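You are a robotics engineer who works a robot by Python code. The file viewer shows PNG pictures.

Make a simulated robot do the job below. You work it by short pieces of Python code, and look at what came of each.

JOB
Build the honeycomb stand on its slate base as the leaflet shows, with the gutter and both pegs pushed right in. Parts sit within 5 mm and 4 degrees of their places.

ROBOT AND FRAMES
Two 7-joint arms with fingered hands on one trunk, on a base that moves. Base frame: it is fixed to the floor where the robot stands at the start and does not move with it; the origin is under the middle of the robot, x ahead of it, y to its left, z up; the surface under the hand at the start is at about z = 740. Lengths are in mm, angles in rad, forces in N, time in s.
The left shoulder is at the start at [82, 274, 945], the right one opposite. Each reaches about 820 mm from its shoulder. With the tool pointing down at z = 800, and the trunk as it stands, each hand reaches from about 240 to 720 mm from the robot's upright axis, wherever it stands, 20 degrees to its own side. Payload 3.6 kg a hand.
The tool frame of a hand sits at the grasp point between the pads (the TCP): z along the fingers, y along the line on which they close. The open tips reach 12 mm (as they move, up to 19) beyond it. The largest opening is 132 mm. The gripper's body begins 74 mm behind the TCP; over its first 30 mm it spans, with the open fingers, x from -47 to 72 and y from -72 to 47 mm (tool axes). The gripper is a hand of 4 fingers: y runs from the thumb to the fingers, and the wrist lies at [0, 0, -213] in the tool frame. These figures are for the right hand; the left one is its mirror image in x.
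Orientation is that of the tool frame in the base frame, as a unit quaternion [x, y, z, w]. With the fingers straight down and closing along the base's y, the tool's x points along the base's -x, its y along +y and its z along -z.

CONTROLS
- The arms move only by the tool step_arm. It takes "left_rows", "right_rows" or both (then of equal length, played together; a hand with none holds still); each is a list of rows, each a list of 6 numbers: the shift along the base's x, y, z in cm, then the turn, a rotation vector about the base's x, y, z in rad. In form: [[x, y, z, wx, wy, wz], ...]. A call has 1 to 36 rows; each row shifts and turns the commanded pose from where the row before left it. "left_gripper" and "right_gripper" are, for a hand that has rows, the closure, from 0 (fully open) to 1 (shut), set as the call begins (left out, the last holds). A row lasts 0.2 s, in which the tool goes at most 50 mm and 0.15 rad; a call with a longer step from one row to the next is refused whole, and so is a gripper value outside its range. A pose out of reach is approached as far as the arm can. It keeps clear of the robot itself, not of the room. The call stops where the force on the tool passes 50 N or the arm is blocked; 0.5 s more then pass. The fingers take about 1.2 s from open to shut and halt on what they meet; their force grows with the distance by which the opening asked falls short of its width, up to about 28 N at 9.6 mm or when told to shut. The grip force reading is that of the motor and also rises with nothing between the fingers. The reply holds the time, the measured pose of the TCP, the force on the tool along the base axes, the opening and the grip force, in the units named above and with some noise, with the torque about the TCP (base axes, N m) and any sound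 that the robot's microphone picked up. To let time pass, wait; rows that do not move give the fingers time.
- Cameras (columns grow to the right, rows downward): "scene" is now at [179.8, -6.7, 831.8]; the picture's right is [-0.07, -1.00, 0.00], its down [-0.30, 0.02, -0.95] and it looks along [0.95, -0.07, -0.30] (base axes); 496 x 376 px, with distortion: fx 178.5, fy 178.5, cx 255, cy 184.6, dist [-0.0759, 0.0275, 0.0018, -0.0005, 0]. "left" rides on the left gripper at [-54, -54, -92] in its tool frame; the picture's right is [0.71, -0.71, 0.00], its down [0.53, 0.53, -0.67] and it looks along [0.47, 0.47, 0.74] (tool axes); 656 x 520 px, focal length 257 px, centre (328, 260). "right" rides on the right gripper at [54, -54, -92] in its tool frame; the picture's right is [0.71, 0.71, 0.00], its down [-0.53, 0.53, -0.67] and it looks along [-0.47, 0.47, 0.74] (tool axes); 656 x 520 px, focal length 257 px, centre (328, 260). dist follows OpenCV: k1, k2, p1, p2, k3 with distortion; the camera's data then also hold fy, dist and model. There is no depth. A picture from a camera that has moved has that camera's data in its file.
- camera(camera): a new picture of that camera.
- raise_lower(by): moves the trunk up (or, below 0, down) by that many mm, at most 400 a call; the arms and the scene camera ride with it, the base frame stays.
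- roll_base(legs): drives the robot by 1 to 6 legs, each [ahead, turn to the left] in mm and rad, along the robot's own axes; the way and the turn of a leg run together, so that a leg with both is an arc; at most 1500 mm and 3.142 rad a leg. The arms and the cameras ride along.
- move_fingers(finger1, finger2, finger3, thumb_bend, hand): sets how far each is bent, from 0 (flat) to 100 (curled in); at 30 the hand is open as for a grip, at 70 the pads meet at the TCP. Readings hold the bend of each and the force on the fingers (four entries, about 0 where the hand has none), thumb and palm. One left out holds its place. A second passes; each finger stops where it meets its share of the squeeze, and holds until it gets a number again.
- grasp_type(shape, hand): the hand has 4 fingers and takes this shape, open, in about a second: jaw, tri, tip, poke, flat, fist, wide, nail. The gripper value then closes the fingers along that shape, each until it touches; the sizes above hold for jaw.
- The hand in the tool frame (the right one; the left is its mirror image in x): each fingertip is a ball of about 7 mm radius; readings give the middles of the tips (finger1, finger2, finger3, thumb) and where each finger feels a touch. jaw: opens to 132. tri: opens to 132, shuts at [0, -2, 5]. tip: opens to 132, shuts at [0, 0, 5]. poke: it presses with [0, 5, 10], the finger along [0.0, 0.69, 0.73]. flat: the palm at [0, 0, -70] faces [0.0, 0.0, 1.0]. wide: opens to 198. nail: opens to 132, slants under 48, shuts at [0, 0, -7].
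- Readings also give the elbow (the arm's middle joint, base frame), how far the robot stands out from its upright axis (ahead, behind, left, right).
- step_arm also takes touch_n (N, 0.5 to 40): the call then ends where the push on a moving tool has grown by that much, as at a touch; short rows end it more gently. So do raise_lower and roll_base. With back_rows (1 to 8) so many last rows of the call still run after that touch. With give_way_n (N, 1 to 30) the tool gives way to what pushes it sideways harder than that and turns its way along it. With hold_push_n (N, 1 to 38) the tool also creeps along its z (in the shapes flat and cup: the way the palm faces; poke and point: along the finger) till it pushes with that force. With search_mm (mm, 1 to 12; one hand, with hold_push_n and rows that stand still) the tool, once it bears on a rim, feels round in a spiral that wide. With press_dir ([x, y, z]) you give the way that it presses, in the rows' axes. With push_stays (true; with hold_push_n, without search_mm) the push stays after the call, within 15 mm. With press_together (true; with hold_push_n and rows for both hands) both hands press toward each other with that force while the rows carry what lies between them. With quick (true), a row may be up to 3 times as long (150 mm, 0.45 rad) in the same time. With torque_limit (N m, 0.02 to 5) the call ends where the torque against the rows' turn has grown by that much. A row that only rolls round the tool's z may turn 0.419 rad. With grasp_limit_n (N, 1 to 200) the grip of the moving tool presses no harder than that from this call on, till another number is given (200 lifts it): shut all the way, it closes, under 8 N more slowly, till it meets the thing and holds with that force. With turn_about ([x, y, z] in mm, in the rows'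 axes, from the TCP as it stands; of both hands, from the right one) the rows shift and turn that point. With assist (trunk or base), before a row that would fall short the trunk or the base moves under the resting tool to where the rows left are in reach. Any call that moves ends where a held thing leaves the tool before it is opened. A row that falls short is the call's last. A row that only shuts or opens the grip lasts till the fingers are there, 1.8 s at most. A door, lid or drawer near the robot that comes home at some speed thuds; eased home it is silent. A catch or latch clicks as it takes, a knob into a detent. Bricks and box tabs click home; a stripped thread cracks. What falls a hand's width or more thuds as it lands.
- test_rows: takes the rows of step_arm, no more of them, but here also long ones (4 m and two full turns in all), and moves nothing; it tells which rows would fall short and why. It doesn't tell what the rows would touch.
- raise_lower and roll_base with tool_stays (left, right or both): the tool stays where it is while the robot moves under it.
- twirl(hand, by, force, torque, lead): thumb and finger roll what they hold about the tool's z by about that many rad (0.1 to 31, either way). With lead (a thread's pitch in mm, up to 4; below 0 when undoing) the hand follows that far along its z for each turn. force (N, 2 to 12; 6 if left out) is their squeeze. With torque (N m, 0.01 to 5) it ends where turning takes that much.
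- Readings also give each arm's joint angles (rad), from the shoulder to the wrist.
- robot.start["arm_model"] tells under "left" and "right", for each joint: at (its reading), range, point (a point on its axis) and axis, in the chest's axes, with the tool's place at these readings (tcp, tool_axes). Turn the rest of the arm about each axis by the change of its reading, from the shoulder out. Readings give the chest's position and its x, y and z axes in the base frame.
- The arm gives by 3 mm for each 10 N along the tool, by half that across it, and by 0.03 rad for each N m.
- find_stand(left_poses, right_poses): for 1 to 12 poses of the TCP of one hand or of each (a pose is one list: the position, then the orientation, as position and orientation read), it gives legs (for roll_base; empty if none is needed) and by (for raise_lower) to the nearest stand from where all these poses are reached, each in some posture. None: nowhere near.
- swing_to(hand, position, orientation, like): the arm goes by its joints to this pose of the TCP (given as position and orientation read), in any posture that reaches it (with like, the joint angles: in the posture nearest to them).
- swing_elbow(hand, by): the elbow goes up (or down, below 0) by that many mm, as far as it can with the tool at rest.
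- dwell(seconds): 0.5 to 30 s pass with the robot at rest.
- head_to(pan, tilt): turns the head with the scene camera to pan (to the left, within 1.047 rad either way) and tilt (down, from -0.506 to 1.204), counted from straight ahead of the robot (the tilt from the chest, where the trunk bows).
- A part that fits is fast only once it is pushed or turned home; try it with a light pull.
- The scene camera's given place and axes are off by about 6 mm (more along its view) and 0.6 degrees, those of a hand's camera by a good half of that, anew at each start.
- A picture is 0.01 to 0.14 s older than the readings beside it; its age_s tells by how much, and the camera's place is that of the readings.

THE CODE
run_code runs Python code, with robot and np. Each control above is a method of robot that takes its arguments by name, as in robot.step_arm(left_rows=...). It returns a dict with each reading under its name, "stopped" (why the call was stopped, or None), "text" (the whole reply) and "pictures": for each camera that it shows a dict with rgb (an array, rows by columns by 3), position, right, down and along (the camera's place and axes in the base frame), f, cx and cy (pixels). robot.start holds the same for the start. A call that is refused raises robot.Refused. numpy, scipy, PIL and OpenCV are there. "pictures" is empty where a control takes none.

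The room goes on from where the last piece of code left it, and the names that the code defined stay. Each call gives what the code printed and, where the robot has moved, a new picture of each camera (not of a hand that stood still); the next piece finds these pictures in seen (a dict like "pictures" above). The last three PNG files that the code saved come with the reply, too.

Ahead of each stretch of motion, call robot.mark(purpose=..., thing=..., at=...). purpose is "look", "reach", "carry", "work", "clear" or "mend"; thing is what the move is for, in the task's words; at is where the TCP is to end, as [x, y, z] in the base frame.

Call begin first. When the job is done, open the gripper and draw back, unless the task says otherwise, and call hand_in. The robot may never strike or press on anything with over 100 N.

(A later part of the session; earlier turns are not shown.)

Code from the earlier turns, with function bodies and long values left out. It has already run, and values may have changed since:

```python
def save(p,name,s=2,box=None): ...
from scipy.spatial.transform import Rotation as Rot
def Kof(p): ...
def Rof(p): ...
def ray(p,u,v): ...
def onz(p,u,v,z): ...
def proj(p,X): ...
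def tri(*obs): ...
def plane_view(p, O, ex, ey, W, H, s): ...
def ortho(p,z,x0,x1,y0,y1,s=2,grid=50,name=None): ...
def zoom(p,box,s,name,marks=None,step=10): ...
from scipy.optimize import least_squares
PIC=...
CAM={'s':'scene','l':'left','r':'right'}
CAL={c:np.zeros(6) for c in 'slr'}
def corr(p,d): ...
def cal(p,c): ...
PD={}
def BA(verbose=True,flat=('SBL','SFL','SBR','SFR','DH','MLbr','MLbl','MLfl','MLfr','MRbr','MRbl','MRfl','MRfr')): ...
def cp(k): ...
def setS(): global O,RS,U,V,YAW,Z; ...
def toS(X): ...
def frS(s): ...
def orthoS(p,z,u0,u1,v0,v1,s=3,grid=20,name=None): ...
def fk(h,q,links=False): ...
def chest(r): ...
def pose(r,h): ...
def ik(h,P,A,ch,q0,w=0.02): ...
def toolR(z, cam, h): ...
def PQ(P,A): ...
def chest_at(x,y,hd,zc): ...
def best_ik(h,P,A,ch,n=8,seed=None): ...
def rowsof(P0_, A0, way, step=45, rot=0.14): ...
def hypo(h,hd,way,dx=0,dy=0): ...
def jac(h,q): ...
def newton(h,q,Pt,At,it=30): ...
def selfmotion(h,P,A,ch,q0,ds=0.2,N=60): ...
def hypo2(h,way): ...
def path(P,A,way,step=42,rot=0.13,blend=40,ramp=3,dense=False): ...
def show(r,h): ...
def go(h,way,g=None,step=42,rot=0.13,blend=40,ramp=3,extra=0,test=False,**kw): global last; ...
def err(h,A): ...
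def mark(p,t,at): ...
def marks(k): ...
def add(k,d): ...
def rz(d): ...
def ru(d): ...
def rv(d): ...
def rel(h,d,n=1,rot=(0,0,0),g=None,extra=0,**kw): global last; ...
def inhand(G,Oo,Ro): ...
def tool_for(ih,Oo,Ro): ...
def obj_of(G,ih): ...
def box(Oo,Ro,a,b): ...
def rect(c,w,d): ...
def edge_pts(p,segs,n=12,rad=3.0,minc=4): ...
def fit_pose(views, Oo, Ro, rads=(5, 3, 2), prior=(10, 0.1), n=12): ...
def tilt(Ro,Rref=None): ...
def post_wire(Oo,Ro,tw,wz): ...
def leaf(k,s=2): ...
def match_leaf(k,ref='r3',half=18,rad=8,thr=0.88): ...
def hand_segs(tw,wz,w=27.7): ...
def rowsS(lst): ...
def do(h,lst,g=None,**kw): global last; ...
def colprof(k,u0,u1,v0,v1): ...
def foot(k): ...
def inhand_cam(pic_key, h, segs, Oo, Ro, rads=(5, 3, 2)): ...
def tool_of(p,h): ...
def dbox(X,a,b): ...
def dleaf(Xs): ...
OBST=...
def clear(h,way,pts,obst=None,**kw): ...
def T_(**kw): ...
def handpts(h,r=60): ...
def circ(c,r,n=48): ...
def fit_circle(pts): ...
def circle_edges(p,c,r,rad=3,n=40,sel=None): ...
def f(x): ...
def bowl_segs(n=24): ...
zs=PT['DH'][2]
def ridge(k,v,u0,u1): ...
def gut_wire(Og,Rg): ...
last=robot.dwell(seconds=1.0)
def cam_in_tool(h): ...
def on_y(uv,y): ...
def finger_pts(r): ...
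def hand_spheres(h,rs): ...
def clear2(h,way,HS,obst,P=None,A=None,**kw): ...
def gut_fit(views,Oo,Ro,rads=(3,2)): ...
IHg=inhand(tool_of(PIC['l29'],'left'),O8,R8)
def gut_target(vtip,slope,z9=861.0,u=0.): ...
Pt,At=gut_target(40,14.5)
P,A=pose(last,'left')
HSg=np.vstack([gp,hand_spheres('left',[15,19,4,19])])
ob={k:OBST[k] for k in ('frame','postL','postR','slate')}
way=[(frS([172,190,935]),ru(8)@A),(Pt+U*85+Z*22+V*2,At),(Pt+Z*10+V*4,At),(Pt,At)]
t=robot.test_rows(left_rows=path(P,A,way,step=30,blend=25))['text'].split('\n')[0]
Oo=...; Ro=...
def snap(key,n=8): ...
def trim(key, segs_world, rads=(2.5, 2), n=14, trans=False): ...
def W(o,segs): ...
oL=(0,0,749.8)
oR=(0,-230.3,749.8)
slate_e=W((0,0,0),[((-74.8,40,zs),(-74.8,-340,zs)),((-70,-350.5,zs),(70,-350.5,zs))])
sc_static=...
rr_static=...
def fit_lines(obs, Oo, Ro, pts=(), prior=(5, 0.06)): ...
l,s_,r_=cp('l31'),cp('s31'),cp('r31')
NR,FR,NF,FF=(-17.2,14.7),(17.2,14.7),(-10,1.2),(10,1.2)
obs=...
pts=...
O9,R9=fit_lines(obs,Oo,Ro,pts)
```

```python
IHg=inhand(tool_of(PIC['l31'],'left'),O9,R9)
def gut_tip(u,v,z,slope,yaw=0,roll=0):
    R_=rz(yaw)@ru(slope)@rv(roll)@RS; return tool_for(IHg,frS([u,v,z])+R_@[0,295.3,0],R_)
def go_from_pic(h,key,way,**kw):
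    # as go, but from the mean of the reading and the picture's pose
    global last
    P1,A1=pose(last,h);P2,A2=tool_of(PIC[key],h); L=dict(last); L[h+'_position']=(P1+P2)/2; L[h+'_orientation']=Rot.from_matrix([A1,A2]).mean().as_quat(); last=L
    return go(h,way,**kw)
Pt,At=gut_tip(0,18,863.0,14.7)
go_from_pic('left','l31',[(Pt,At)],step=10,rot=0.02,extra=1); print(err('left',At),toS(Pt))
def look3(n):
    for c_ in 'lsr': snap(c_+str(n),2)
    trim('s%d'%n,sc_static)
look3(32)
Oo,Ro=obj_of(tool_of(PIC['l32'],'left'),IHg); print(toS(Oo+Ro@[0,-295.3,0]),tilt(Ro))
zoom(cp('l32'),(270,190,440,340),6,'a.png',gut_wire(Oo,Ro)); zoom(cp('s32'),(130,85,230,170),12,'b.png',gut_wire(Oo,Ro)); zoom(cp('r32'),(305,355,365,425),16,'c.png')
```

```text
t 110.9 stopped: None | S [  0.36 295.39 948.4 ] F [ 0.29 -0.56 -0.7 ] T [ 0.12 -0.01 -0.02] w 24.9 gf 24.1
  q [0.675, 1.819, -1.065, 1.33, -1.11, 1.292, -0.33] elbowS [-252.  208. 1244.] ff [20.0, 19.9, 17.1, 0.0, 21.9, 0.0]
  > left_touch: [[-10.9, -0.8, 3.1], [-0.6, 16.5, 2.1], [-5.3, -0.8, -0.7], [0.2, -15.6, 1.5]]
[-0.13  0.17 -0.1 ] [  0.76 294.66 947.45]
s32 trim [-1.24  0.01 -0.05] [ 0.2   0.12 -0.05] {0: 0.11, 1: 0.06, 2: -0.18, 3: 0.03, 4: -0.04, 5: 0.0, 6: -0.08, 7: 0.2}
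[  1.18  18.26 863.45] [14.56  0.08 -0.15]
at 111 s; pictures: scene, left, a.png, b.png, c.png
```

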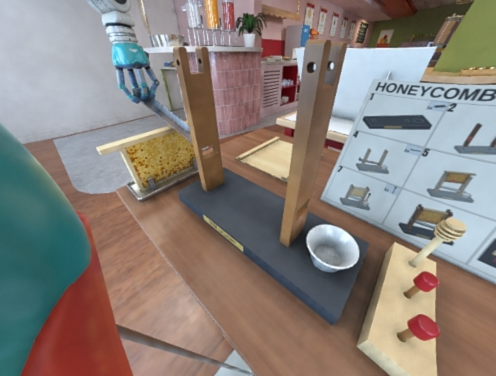

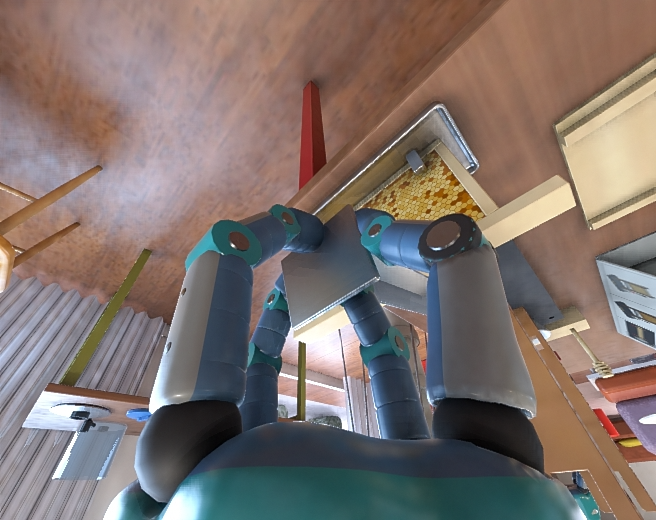

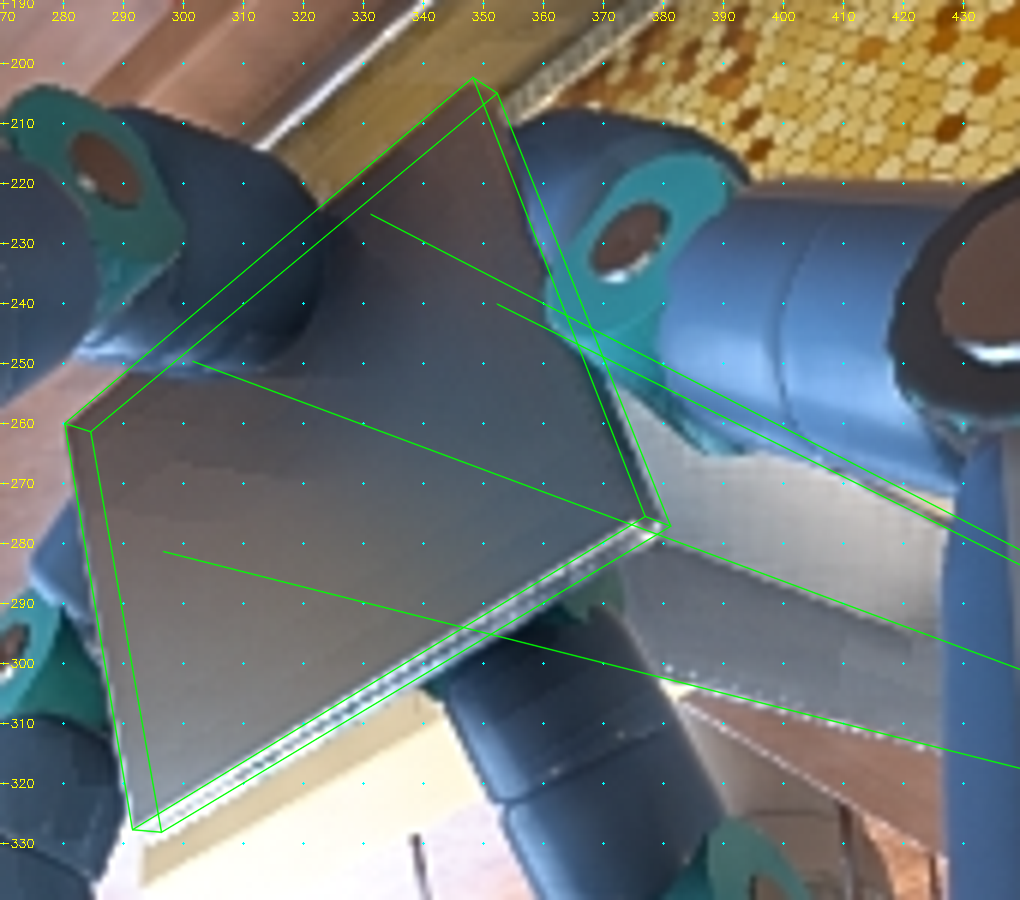

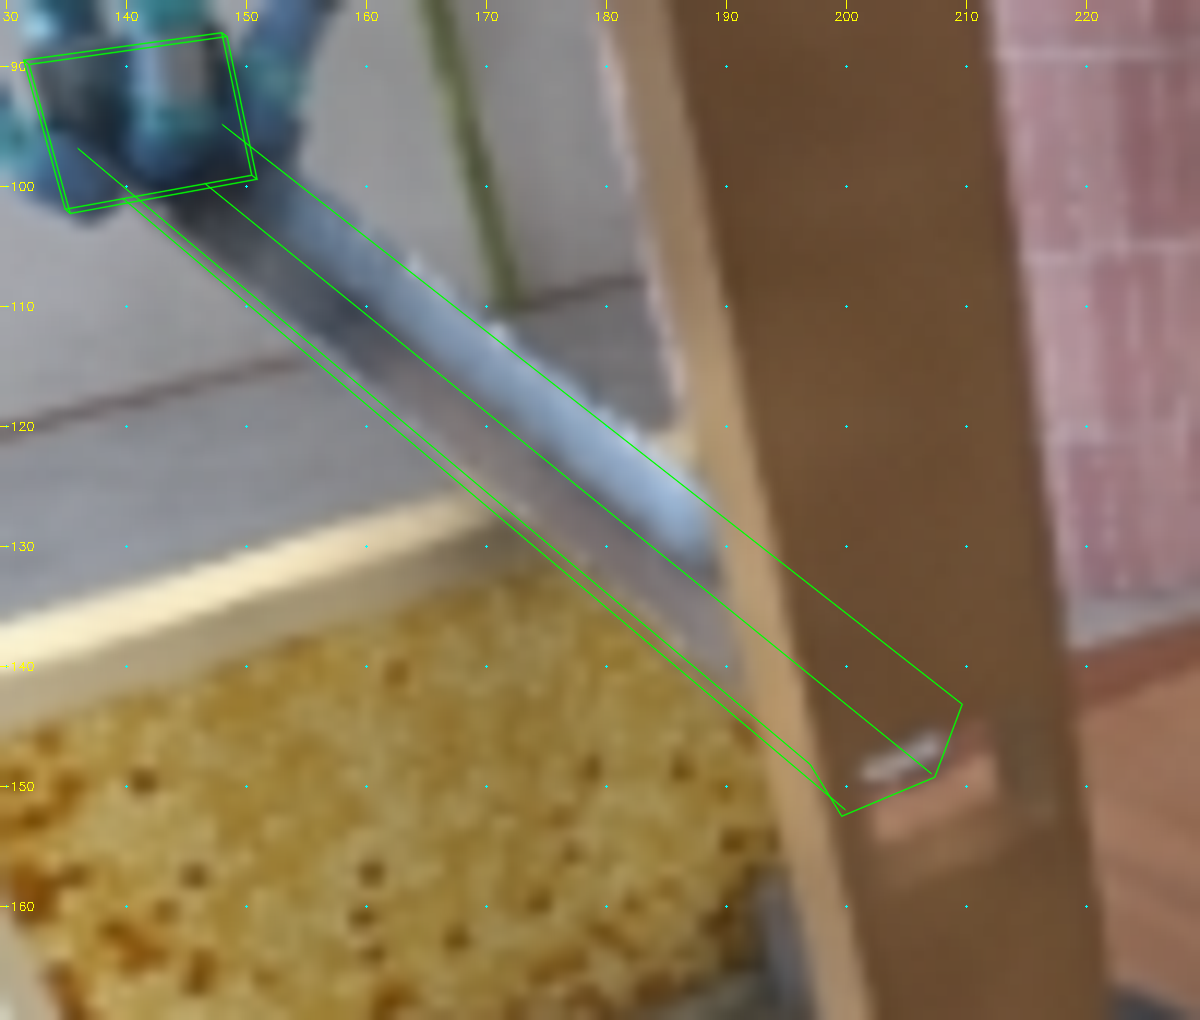

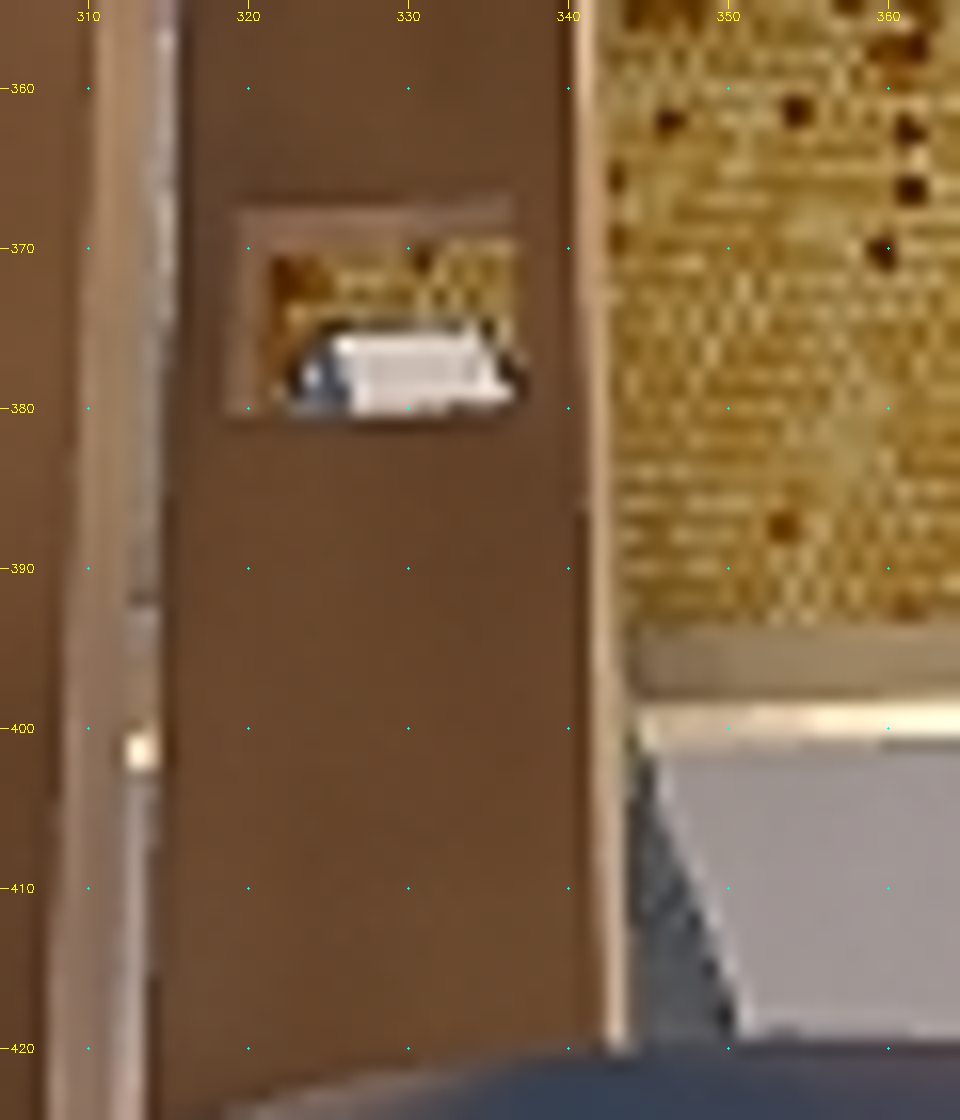

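```python
ts=np.tan(np.radians(14.56))
mark('work','the gutter',pose(last,'left')[0]-V*235-Z*65)
do('left',[([-1.1,-2,0],1),([0,-25,-3.9],7),([0,-40,-40*ts],9)],touch_n=3)
look3(33)
Oo,Ro=obj_of(tool_of(PIC['l33'],'left'),IHg); print(toS(Oo+Ro@[0,-295.3,0]),tilt(Ro))
zoom(cp('l33'),(270,190,440,340),5,'a.png',gut_wire(Oo,Ro)); zoom(cp('s33'),(140,95,260,190),11,'b.png',gut_wire(Oo,Ro)); zoom(cp('r33'),(305,345,365,425),14,'c.png')
```

```text
t 114.8 stopped: None | S [  1.64 228.13 931.1 ] F [ 0.55 -0.32 -0.7 ] T [ 0.17 -0.    0.  ] w 25.0 gf 23.7
  q [0.653, 1.868, -1.056, 1.618, -1.162, 1.178, -0.099] elbowS [-262.  207. 1254.] ff [19.3, 20.9, 18.1, 0.0, 21.9, 0.0]
  > left_touch: [[-11.8, -0.4, 3.4], [0.6, 17.5, 2.4], [-5.8, -0.6, -0.8], [-0.1, -15.4, 2.1]]
s33 trim [-1.59 -0.   -0.17] [ 0.2   0.19 -0.05] {0: 0.07, 1: -0.01, 2: -0.19, 3: 0.01, 4: -0.06, 5: 0.05, 6: -0.08, 7: 0.1}
[ -1.03 -47.64 848.08] [14.7   0.1  -0.06]
at 115 s; pictures: scene, left, a.png, b.png, c.png
```

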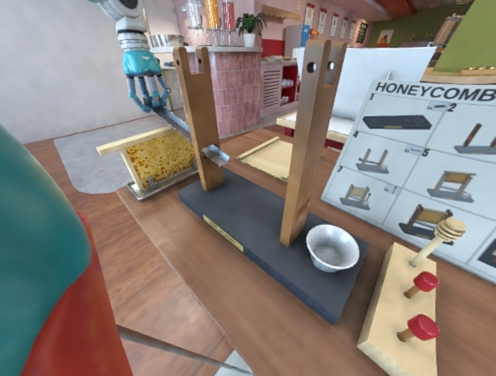

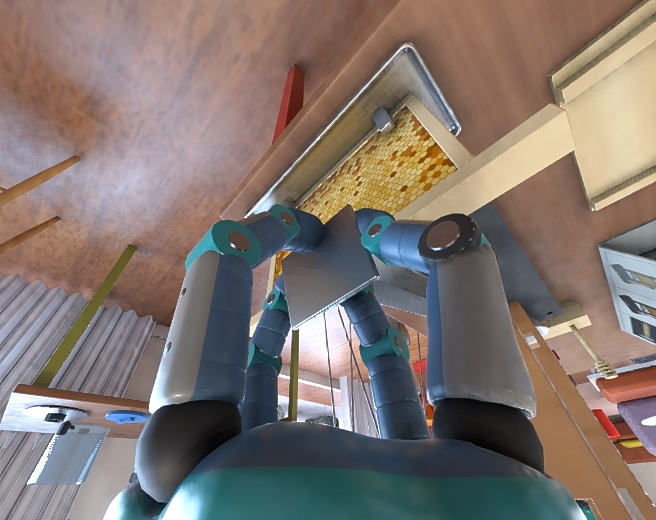

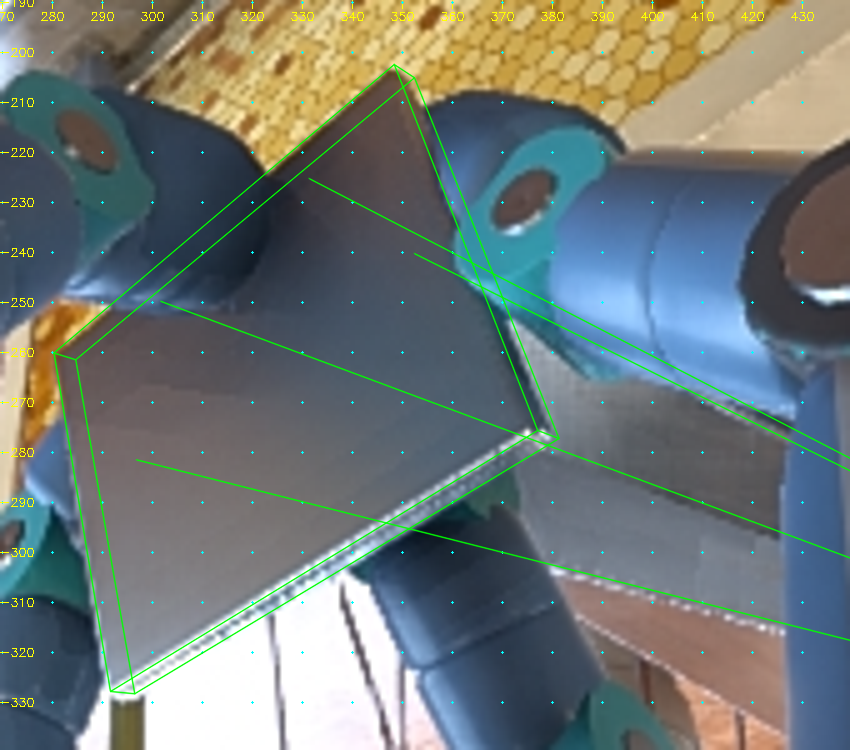

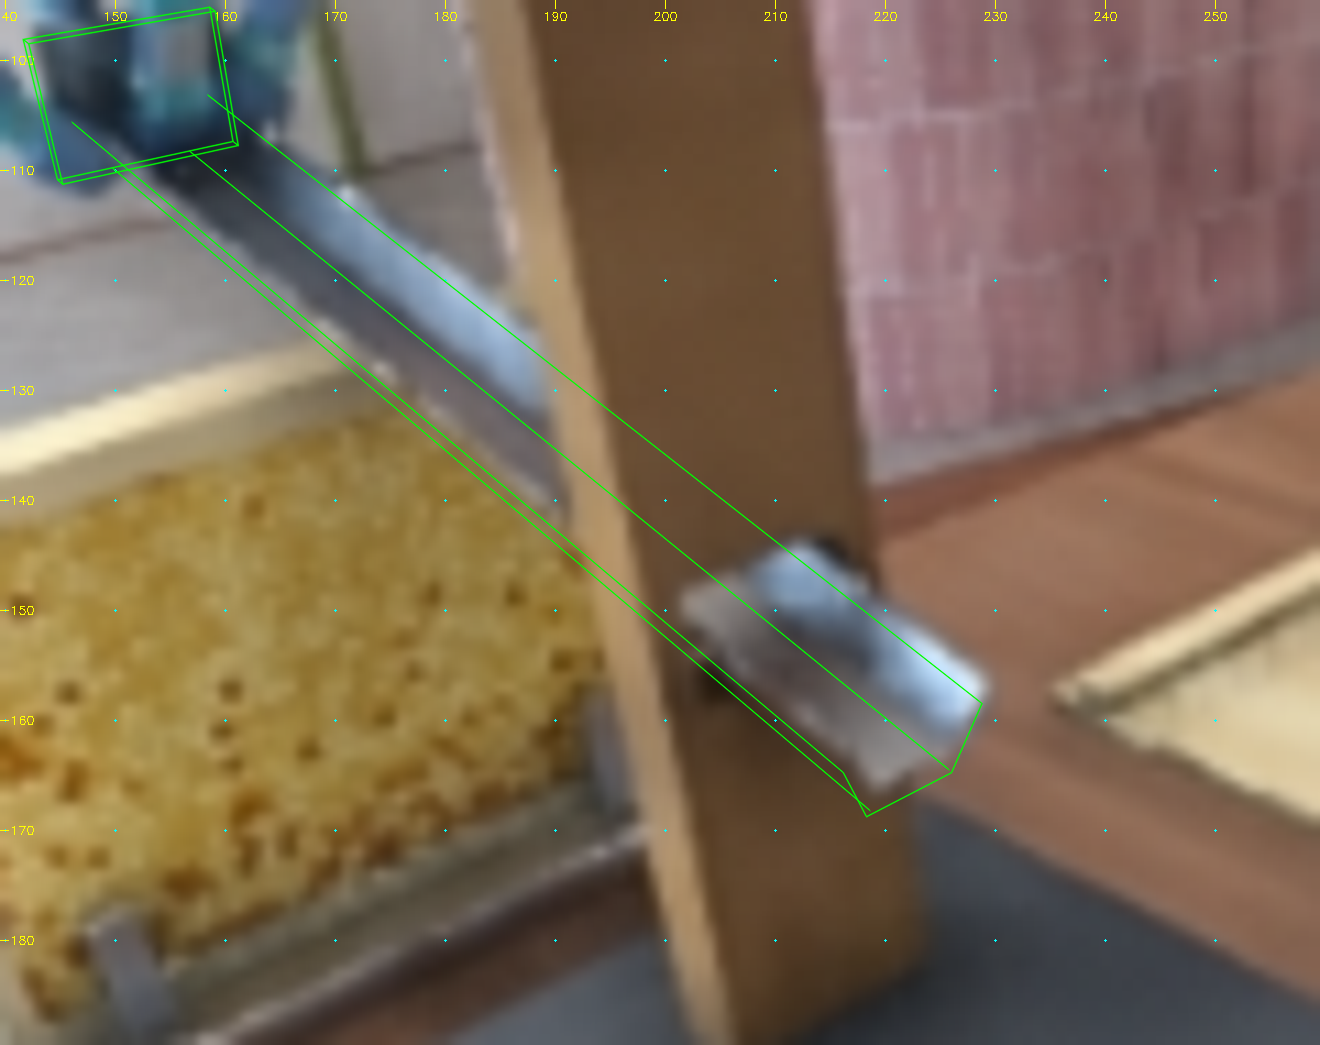

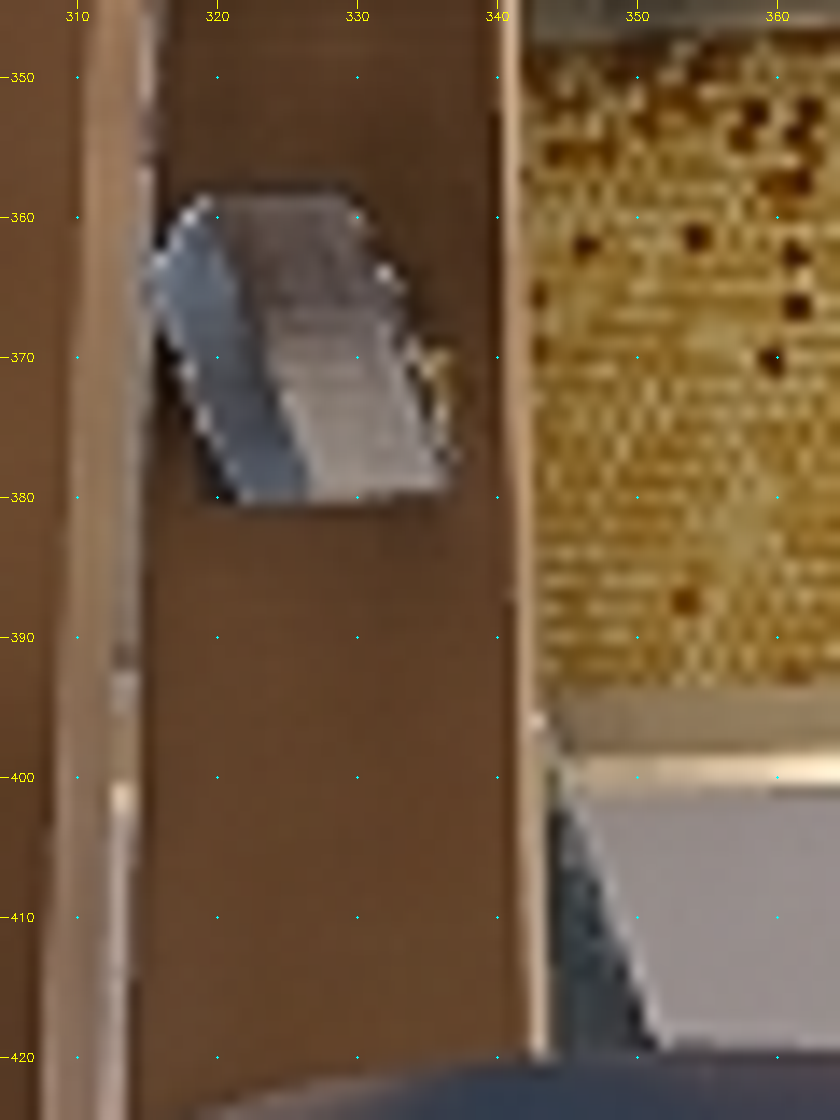

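```python
def trim_pts(key,pairs):
    f=lambda d: np.r_[np.concatenate([(proj(corr(PIC[key],CAL[key[0]]+d),frS(X))[0]-uv)/0.3 for X,uv in pairs]),d/np.r_[.5,.5,.5,.002,.002,.001]]
    s=least_squares(f,np.zeros(6),x_scale=[1,1,1,.003,.003,.003]); PD[key]=s.x; print(key,np.round(s.fun[:-6]*.3,1))
rpairs=[((19,-9,858.6),(319.0,367.6)),((-19,-9,858.6),(336.5,366.5)),((19,-9,883.6),(318.5,380.5)),((-19,-9,883.6),(336.8,379.5))]
trim_pts('r33',rpairs)
l,s_,r_=cp('l33'),cp('s33'),cp('r33'); Lg=295.3
obs=[(l,NF,(385,282),.8),(l,NF,(425.5,296.6),.8),(l,NR,(385,304.5),.8),(l,NR,(425,315.5),.8),(s_,FR,(171,112),.5),(s_,NR,(174,128),.5),(s_,FF,(189,133),.5),(s_,FF,(170,118),.5)]
pts=[(l,np.array([22.8,2.7,0]),(347.5,203),1.5),(l,np.array([-22.8,2.7,0]),(280.3,261.3),1.5),(l,np.array([22.8,2.7,35]),(375.8,275.5),1.5),(l,np.array([-22.8,2.7,35]),(290.8,327),1.5),
     (s_,np.array([17.5,-Lg,14.7]),(229.4,157),.5),(s_,np.array([-10.8,-Lg,0.6]),(219,166.5),.6),
     (r_,np.array([10.8,-Lg,0]),(319.3,358.1),.4),(r_,np.array([-10.8,-Lg,0]),(329.6,358),.4),(r_,np.array([17.5,-Lg,14.5]),(315.4,364.3),.5),(r_,np.array([-17.5,-Lg,14.5]),(332.5,364),.5)]
O9,R9=fit_lines(obs,Oo,Ro,pts)
IHg=inhand(tool_of(PIC['l33'],'left'),O9,R9)
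def gut_win(vtip,slope,zc=863.6,u=0): return gut_tip(u,vtip,zc+vtip*np.tan(np.radians(slope)),slope)
way=[gut_win(-150,13.6),gut_win(-185,10.3),gut_win(-210,7.0)]
print([toS(w[0]) for w in way],863.6-221.3*np.tan(np.radians(7)))
HS0=hand_spheres('left',[15,19,4,19])
print(clear2('left',way+[gut_win(-232,7.0)],HS0,{k:OBST[k] for k in ('frame','postL')},step=5,rot=0.01,blend=5))
```

```text
r33 [ 0.1  0.2 -0.   0.2  0.3 -0.2 -0.1 -0.3]
res [-0.1  1.1  0.7  0.4  0.8  0.6  1.   0.9  0.6 -0.6 -0.1 -0.8  0.5 -0.3 -0.1  0.6 -1.  -0.5 -1.3  0.8 -0.9  0.2 -0.7 -1.3 -0.7  1.3 -0.6 -0.3]
tail [ -0.5  238.12 923.3 ] tip [ -1.07 -48.48 852.18] +- [0.43 0.76 0.47] tilt [13.94  0.19 -0.09]
[array([  0.58, 127.97, 906.05]), array([  0.58,  97.04, 892.59]), array([  0.58,  75.17, 884.08])] 836.4277766721872
{'frame': 5.1, 'postL': 4.4}
at 115 s; pictures: none, as the robot has not moved
```

```python
way=[gut_win(-75,14.5,863.2),gut_win(-152,14.5,863.2),gut_win(-185,10.5,863.3),gut_win(-209,7.1,863.4)]
print(clear2('left',way,HS0,{k:OBST[k] for k in ('frame','postL')},step=11,rot=0.03,blend=8))
go_from_pic('left','l33',way,step=11,rot=0.03,blend=8,extra=1)
look3(34); 
Oo,Ro=obj_of(tool_of(PIC['l34'],'left'),IHg); print(toS(Oo+Ro@[0,-295.3,0]),tilt(Ro))
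wR=box(frS(oR),RS,(-19,-9,81.2),(19,9,106.2))
zoom(cp('l34'),(270,190,440,340),5,'a.png',gut_wire(Oo,Ro)); zoom(cp('s34'),(170,110,320,230),9,'b.png',gut_wire(Oo,Ro)+wR); zoom(cp('r34'),(270,290,350,390),12,'c.png')
```

```text
{'frame': 7.3, 'postL': 27.2}
t 118.9 stopped: None | S [ -0.72  75.25 883.6 ] F [ 0.02  0.51 -0.9 ] T [ 0.12  0.02 -0.01] w 25.0 gf 24.5
  q [0.632, 1.745, -1.021, 1.983, -1.321, 1.03, 0.351] elbowS [-243.  210. 1224.] ff [18.4, 21.0, 18.7, 0.0, 21.8, 0.0]
  > left_touch: [[-11.9, 0.0, 4.1], [-0.8, 17.7, 1.9], [-6.4, 0.0, -0.6], [0.0, -15.0, 2.0]]
s34 trim [-1.28 -0.32  0.01] [ 0.16  0.12 -0.  ] {0: 0.06, 1: -0.0, 2: -0.03, 3: -0.07, 4: -0.01, 5: 0.01, 6: -0.07, 7: 0.2}
[   0.41 -209.13  837.08] [ 7.14 -0.04  0.1 ]
at 119 s; pictures: scene, left, a.png, b.png, c.png
```

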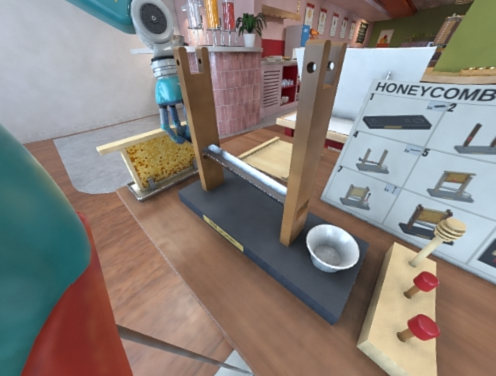

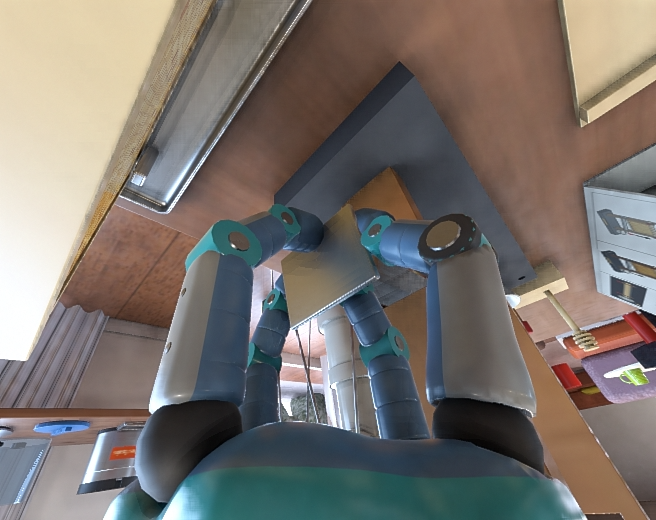

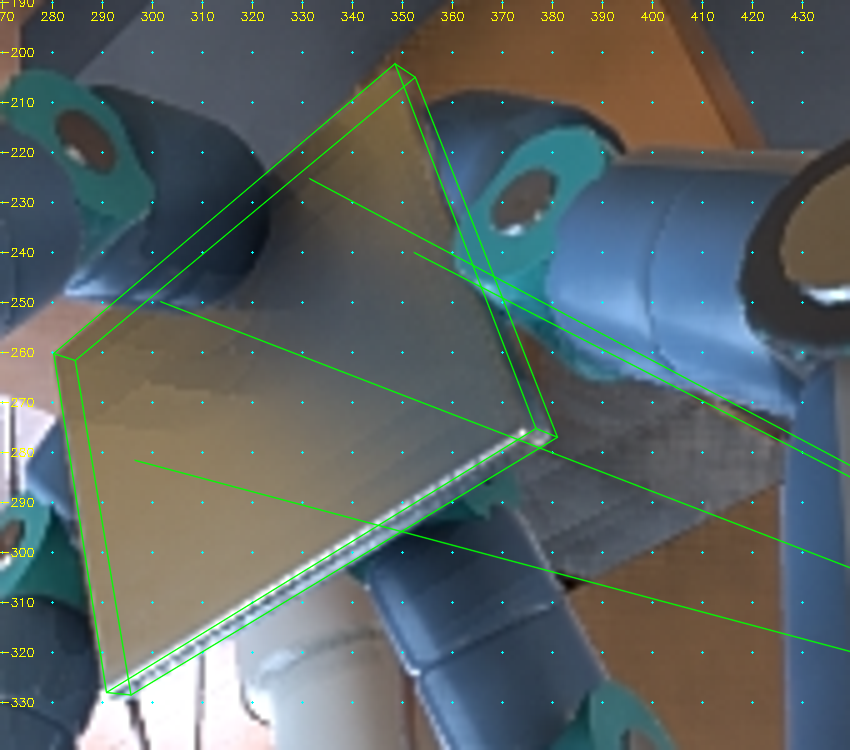

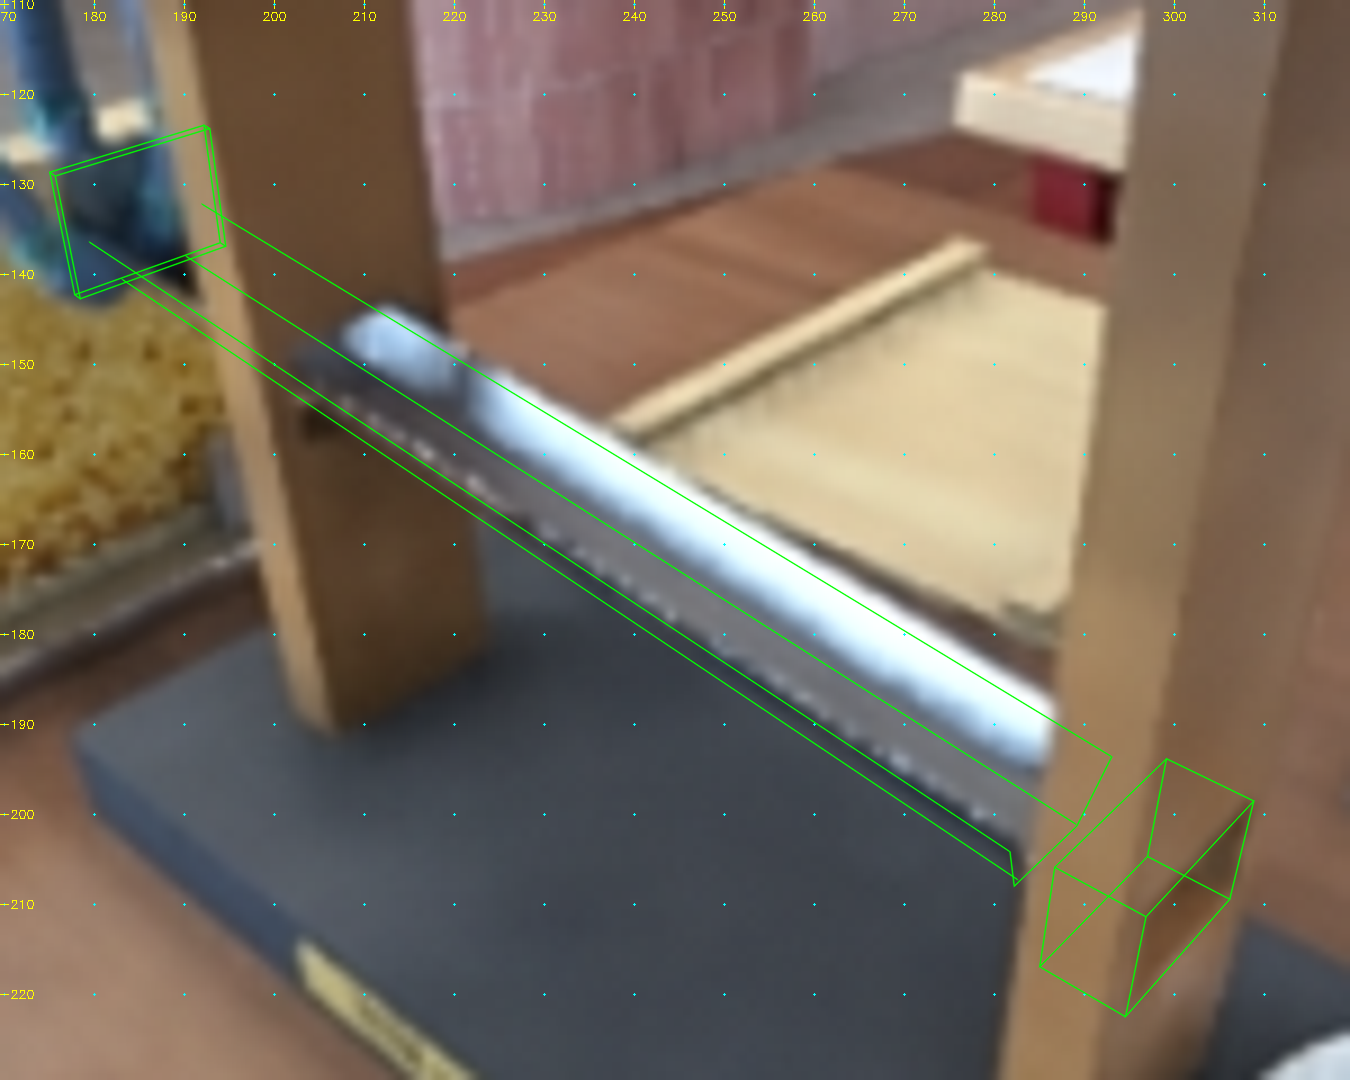

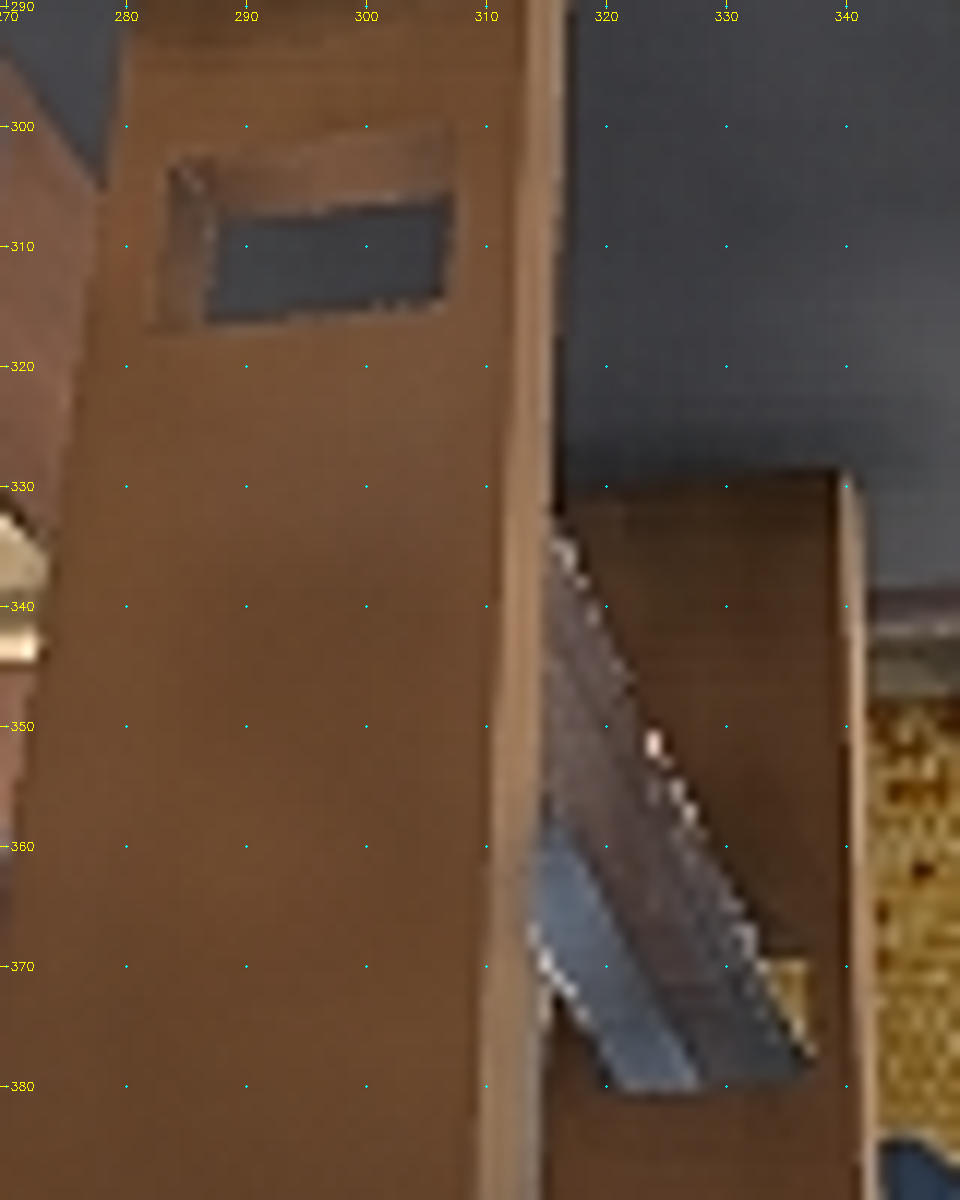

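```python
rp2=[((-19,-9,858.6),(336.5,366.5)),((19,-221.3,831),(287.3,307.8)),((-19,-239.3,856),(306.6,314.6)),((19,-239.3,856),(281.8,317))]
trim_pts('r34',rp2)
l,s_,r_=cp('l34'),cp('s34'),cp('r34')
def ridge_v(k,u,v0,v1):
    a=PIC[k]['rgb'][v0:v1,u].astype(float).mean(1); i=a.argmax(); lo=max(0,i-2); w=np.clip(a[lo:i+3]-0.5*(a[i]+np.median(a)),0,None); return v0+(w*np.arange(lo,lo+len(w))).sum()/w.sum()
nr=[(u,ridge_v('s34',u,int(160+(u-217)*0.648)-3,int(160+(u-217)*0.648)+4)) for u in range(217,281,7)]; print(np.round(nr,1).tolist())
def ridge1(k,v,u0,u1):
    a=PIC[k]['rgb'][v,u0:u1].astype(float).mean(1); i=a.argmax(); lo=max(0,i-2); w=np.clip(a[lo:i+3]-0.5*(a[i]+np.median(a)),0,None); return u0+(w*np.arange(lo,lo+len(w))).sum()/w.sum()
rr_=[(ridge1('r34',v,int(316.5+(v-335)*0.47)-1,int(316.5+(v-335)*0.47)+4),v) for v in range(336,368,4)]; print(np.round(rr_,1).tolist())
obs=[(s_,NR,q,.5) for q in nr]+[(r_,NR,q,.5) for q in rr_]+[(r_,FR,(315,369.8),.5),(r_,FR,(317,372.8),.5),(r_,FF,(316.5,358.5),.5),(r_,FF,(327.3,379),.5),(s_,FF,(285,195.2),.5),(s_,FF,(250,173.6),.5),(s_,FF,(224,157.5),.5)]
pts=[(l,np.array([22.8,2.7,0]),(347.5,203),1.5),(l,np.array([-22.8,2.7,0]),(280.3,261.3),1.5),(l,np.array([22.8,2.7,35]),(375,275.5),1.5),(l,np.array([-22.8,2.7,35]),(290,327.5),1.5)]
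O9,R9=fit_lines(obs,Oo,Ro,pts)
IHg=inhand(tool_of(PIC['l34'],'left'),O9,R9)
```

```text
r34 [-0.2  0.   0.3  0.2 -0.  -0.2  0.1 -0. ]
[[217.0, 160.0], [224.0, 165.0], [231.0, 169.0], [238.0, 172.6], [245.0, 176.4], [252.0, 181.7], [259.0, 187.0], [266.0, 188.0], [273.0, 196.0], [280.0, 200.0]]
[[317.0, 336.0], [318.3, 340.0], [319.6, 344.0], [321.9, 348.0], [324.0, 352.0], [326.0, 356.0], [327.0, 360.0], [330.0, 364.0]]
res [-0.3 -1.3 -0.7  0.6  1.6  0.1 -1.5  4.3 -1.8 -1.1 -1.3 -0.2  0.8  0.1 -0.1 -0.3  1.3 -0.5 -0.2 -0.5 -0.1  0.5 -0.2  0.5  1.3  0.9  0.2 -0.1 -0.3  0.2 -0.3
 -0.9  0.5]
tail [ -0.41  83.44 873.97] tip [  -2.39 -210.64  847.31] +- [1.12 0.68 1.36] tilt [ 5.18  0.19 -0.38]
at 119 s; pictures: none, as the robot has not moved
```

```python
obs=[o for o in obs if not (o[0] is s_ and o[2][0]==266)]
O9,R9=fit_lines(obs,Oo,Ro,pts,prior=(2,0.012))
IHg=inhand(tool_of(PIC['l34'],'left'),O9,R9)
Pt,At=gut_win(-215,7.5,863.4); print(toS(Pt))
go_from_pic('left','l34',[(Pt,At)],step=4,rot=0.015,extra=1)
look3(35); trim_pts('r35',rp2)
Oo,Ro=obj_of(tool_of(PIC['l35'],'left'),IHg); print(toS(Oo+Ro@[0,-295.3,0]),tilt(Ro))
zoom(cp('s35'),(230,150,320,230),14,'b.png',gut_wire(Oo,Ro)+wR); zoom(cp('r35'),(270,290,330,345),18,'c.png'); zoom(cp('r35'),(270,290,345,385),12,'a.png',gut_wire(Oo,Ro)+wR)
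```

```text
res [-0.  -1.  -0.3  1.1  2.1  0.7 -0.7 -0.9 -0.2 -1.5 -0.4  0.6 -0.1 -0.3 -0.4  1.1 -0.7 -0.3 -0.6 -0.3  0.3  0.6  1.   1.4  0.8 -0.  -0.2 -0.4  0.3  0.1 -0.7
  0.7]
tail [ -0.19  83.83 874.2 ] tip [  -0.76 -209.98  844.63] +- [1.03 0.64 1.29] tilt [ 5.75 -0.08 -0.12]
[  0.69  69.58 883.23]
t 120.4 stopped: None | S [  0.37  68.04 885.1 ] F [ 0.06 -0.4  -1.3 ] T [ 0.17  0.05 -0.02] w 25.0 gf 23.7
  q [0.648, 1.73, -1.019, 2.007, -1.372, 1.049, 0.414] elbowS [-235.  211. 1221.] ff [18.1, 21.0, 18.8, 0.1, 21.7, 0.1]
  > left_touch: [[-12.0, 0.0, 4.0], [0.0, 17.7, 1.7], [-5.2, 0.3, -1.9], [-0.5, -14.5, 2.3]]
s35 trim [-1.31 -0.35  0.07] [0.17 0.12 0.01] {0: 0.02, 1: -0.01, 2: 0.06, 3: -0.01, 4: -0.02, 5: 0.02, 6: -0.07, 7: 0.18}
r35 [-0.2  0.   0.3  0.2 -0.  -0.2  0.1 -0. ]
[  -0.86 -215.82  837.38] [ 7.15  0.17 -0.05]
at 120 s; pictures: scene, left, b.png, c.png, a.png
```

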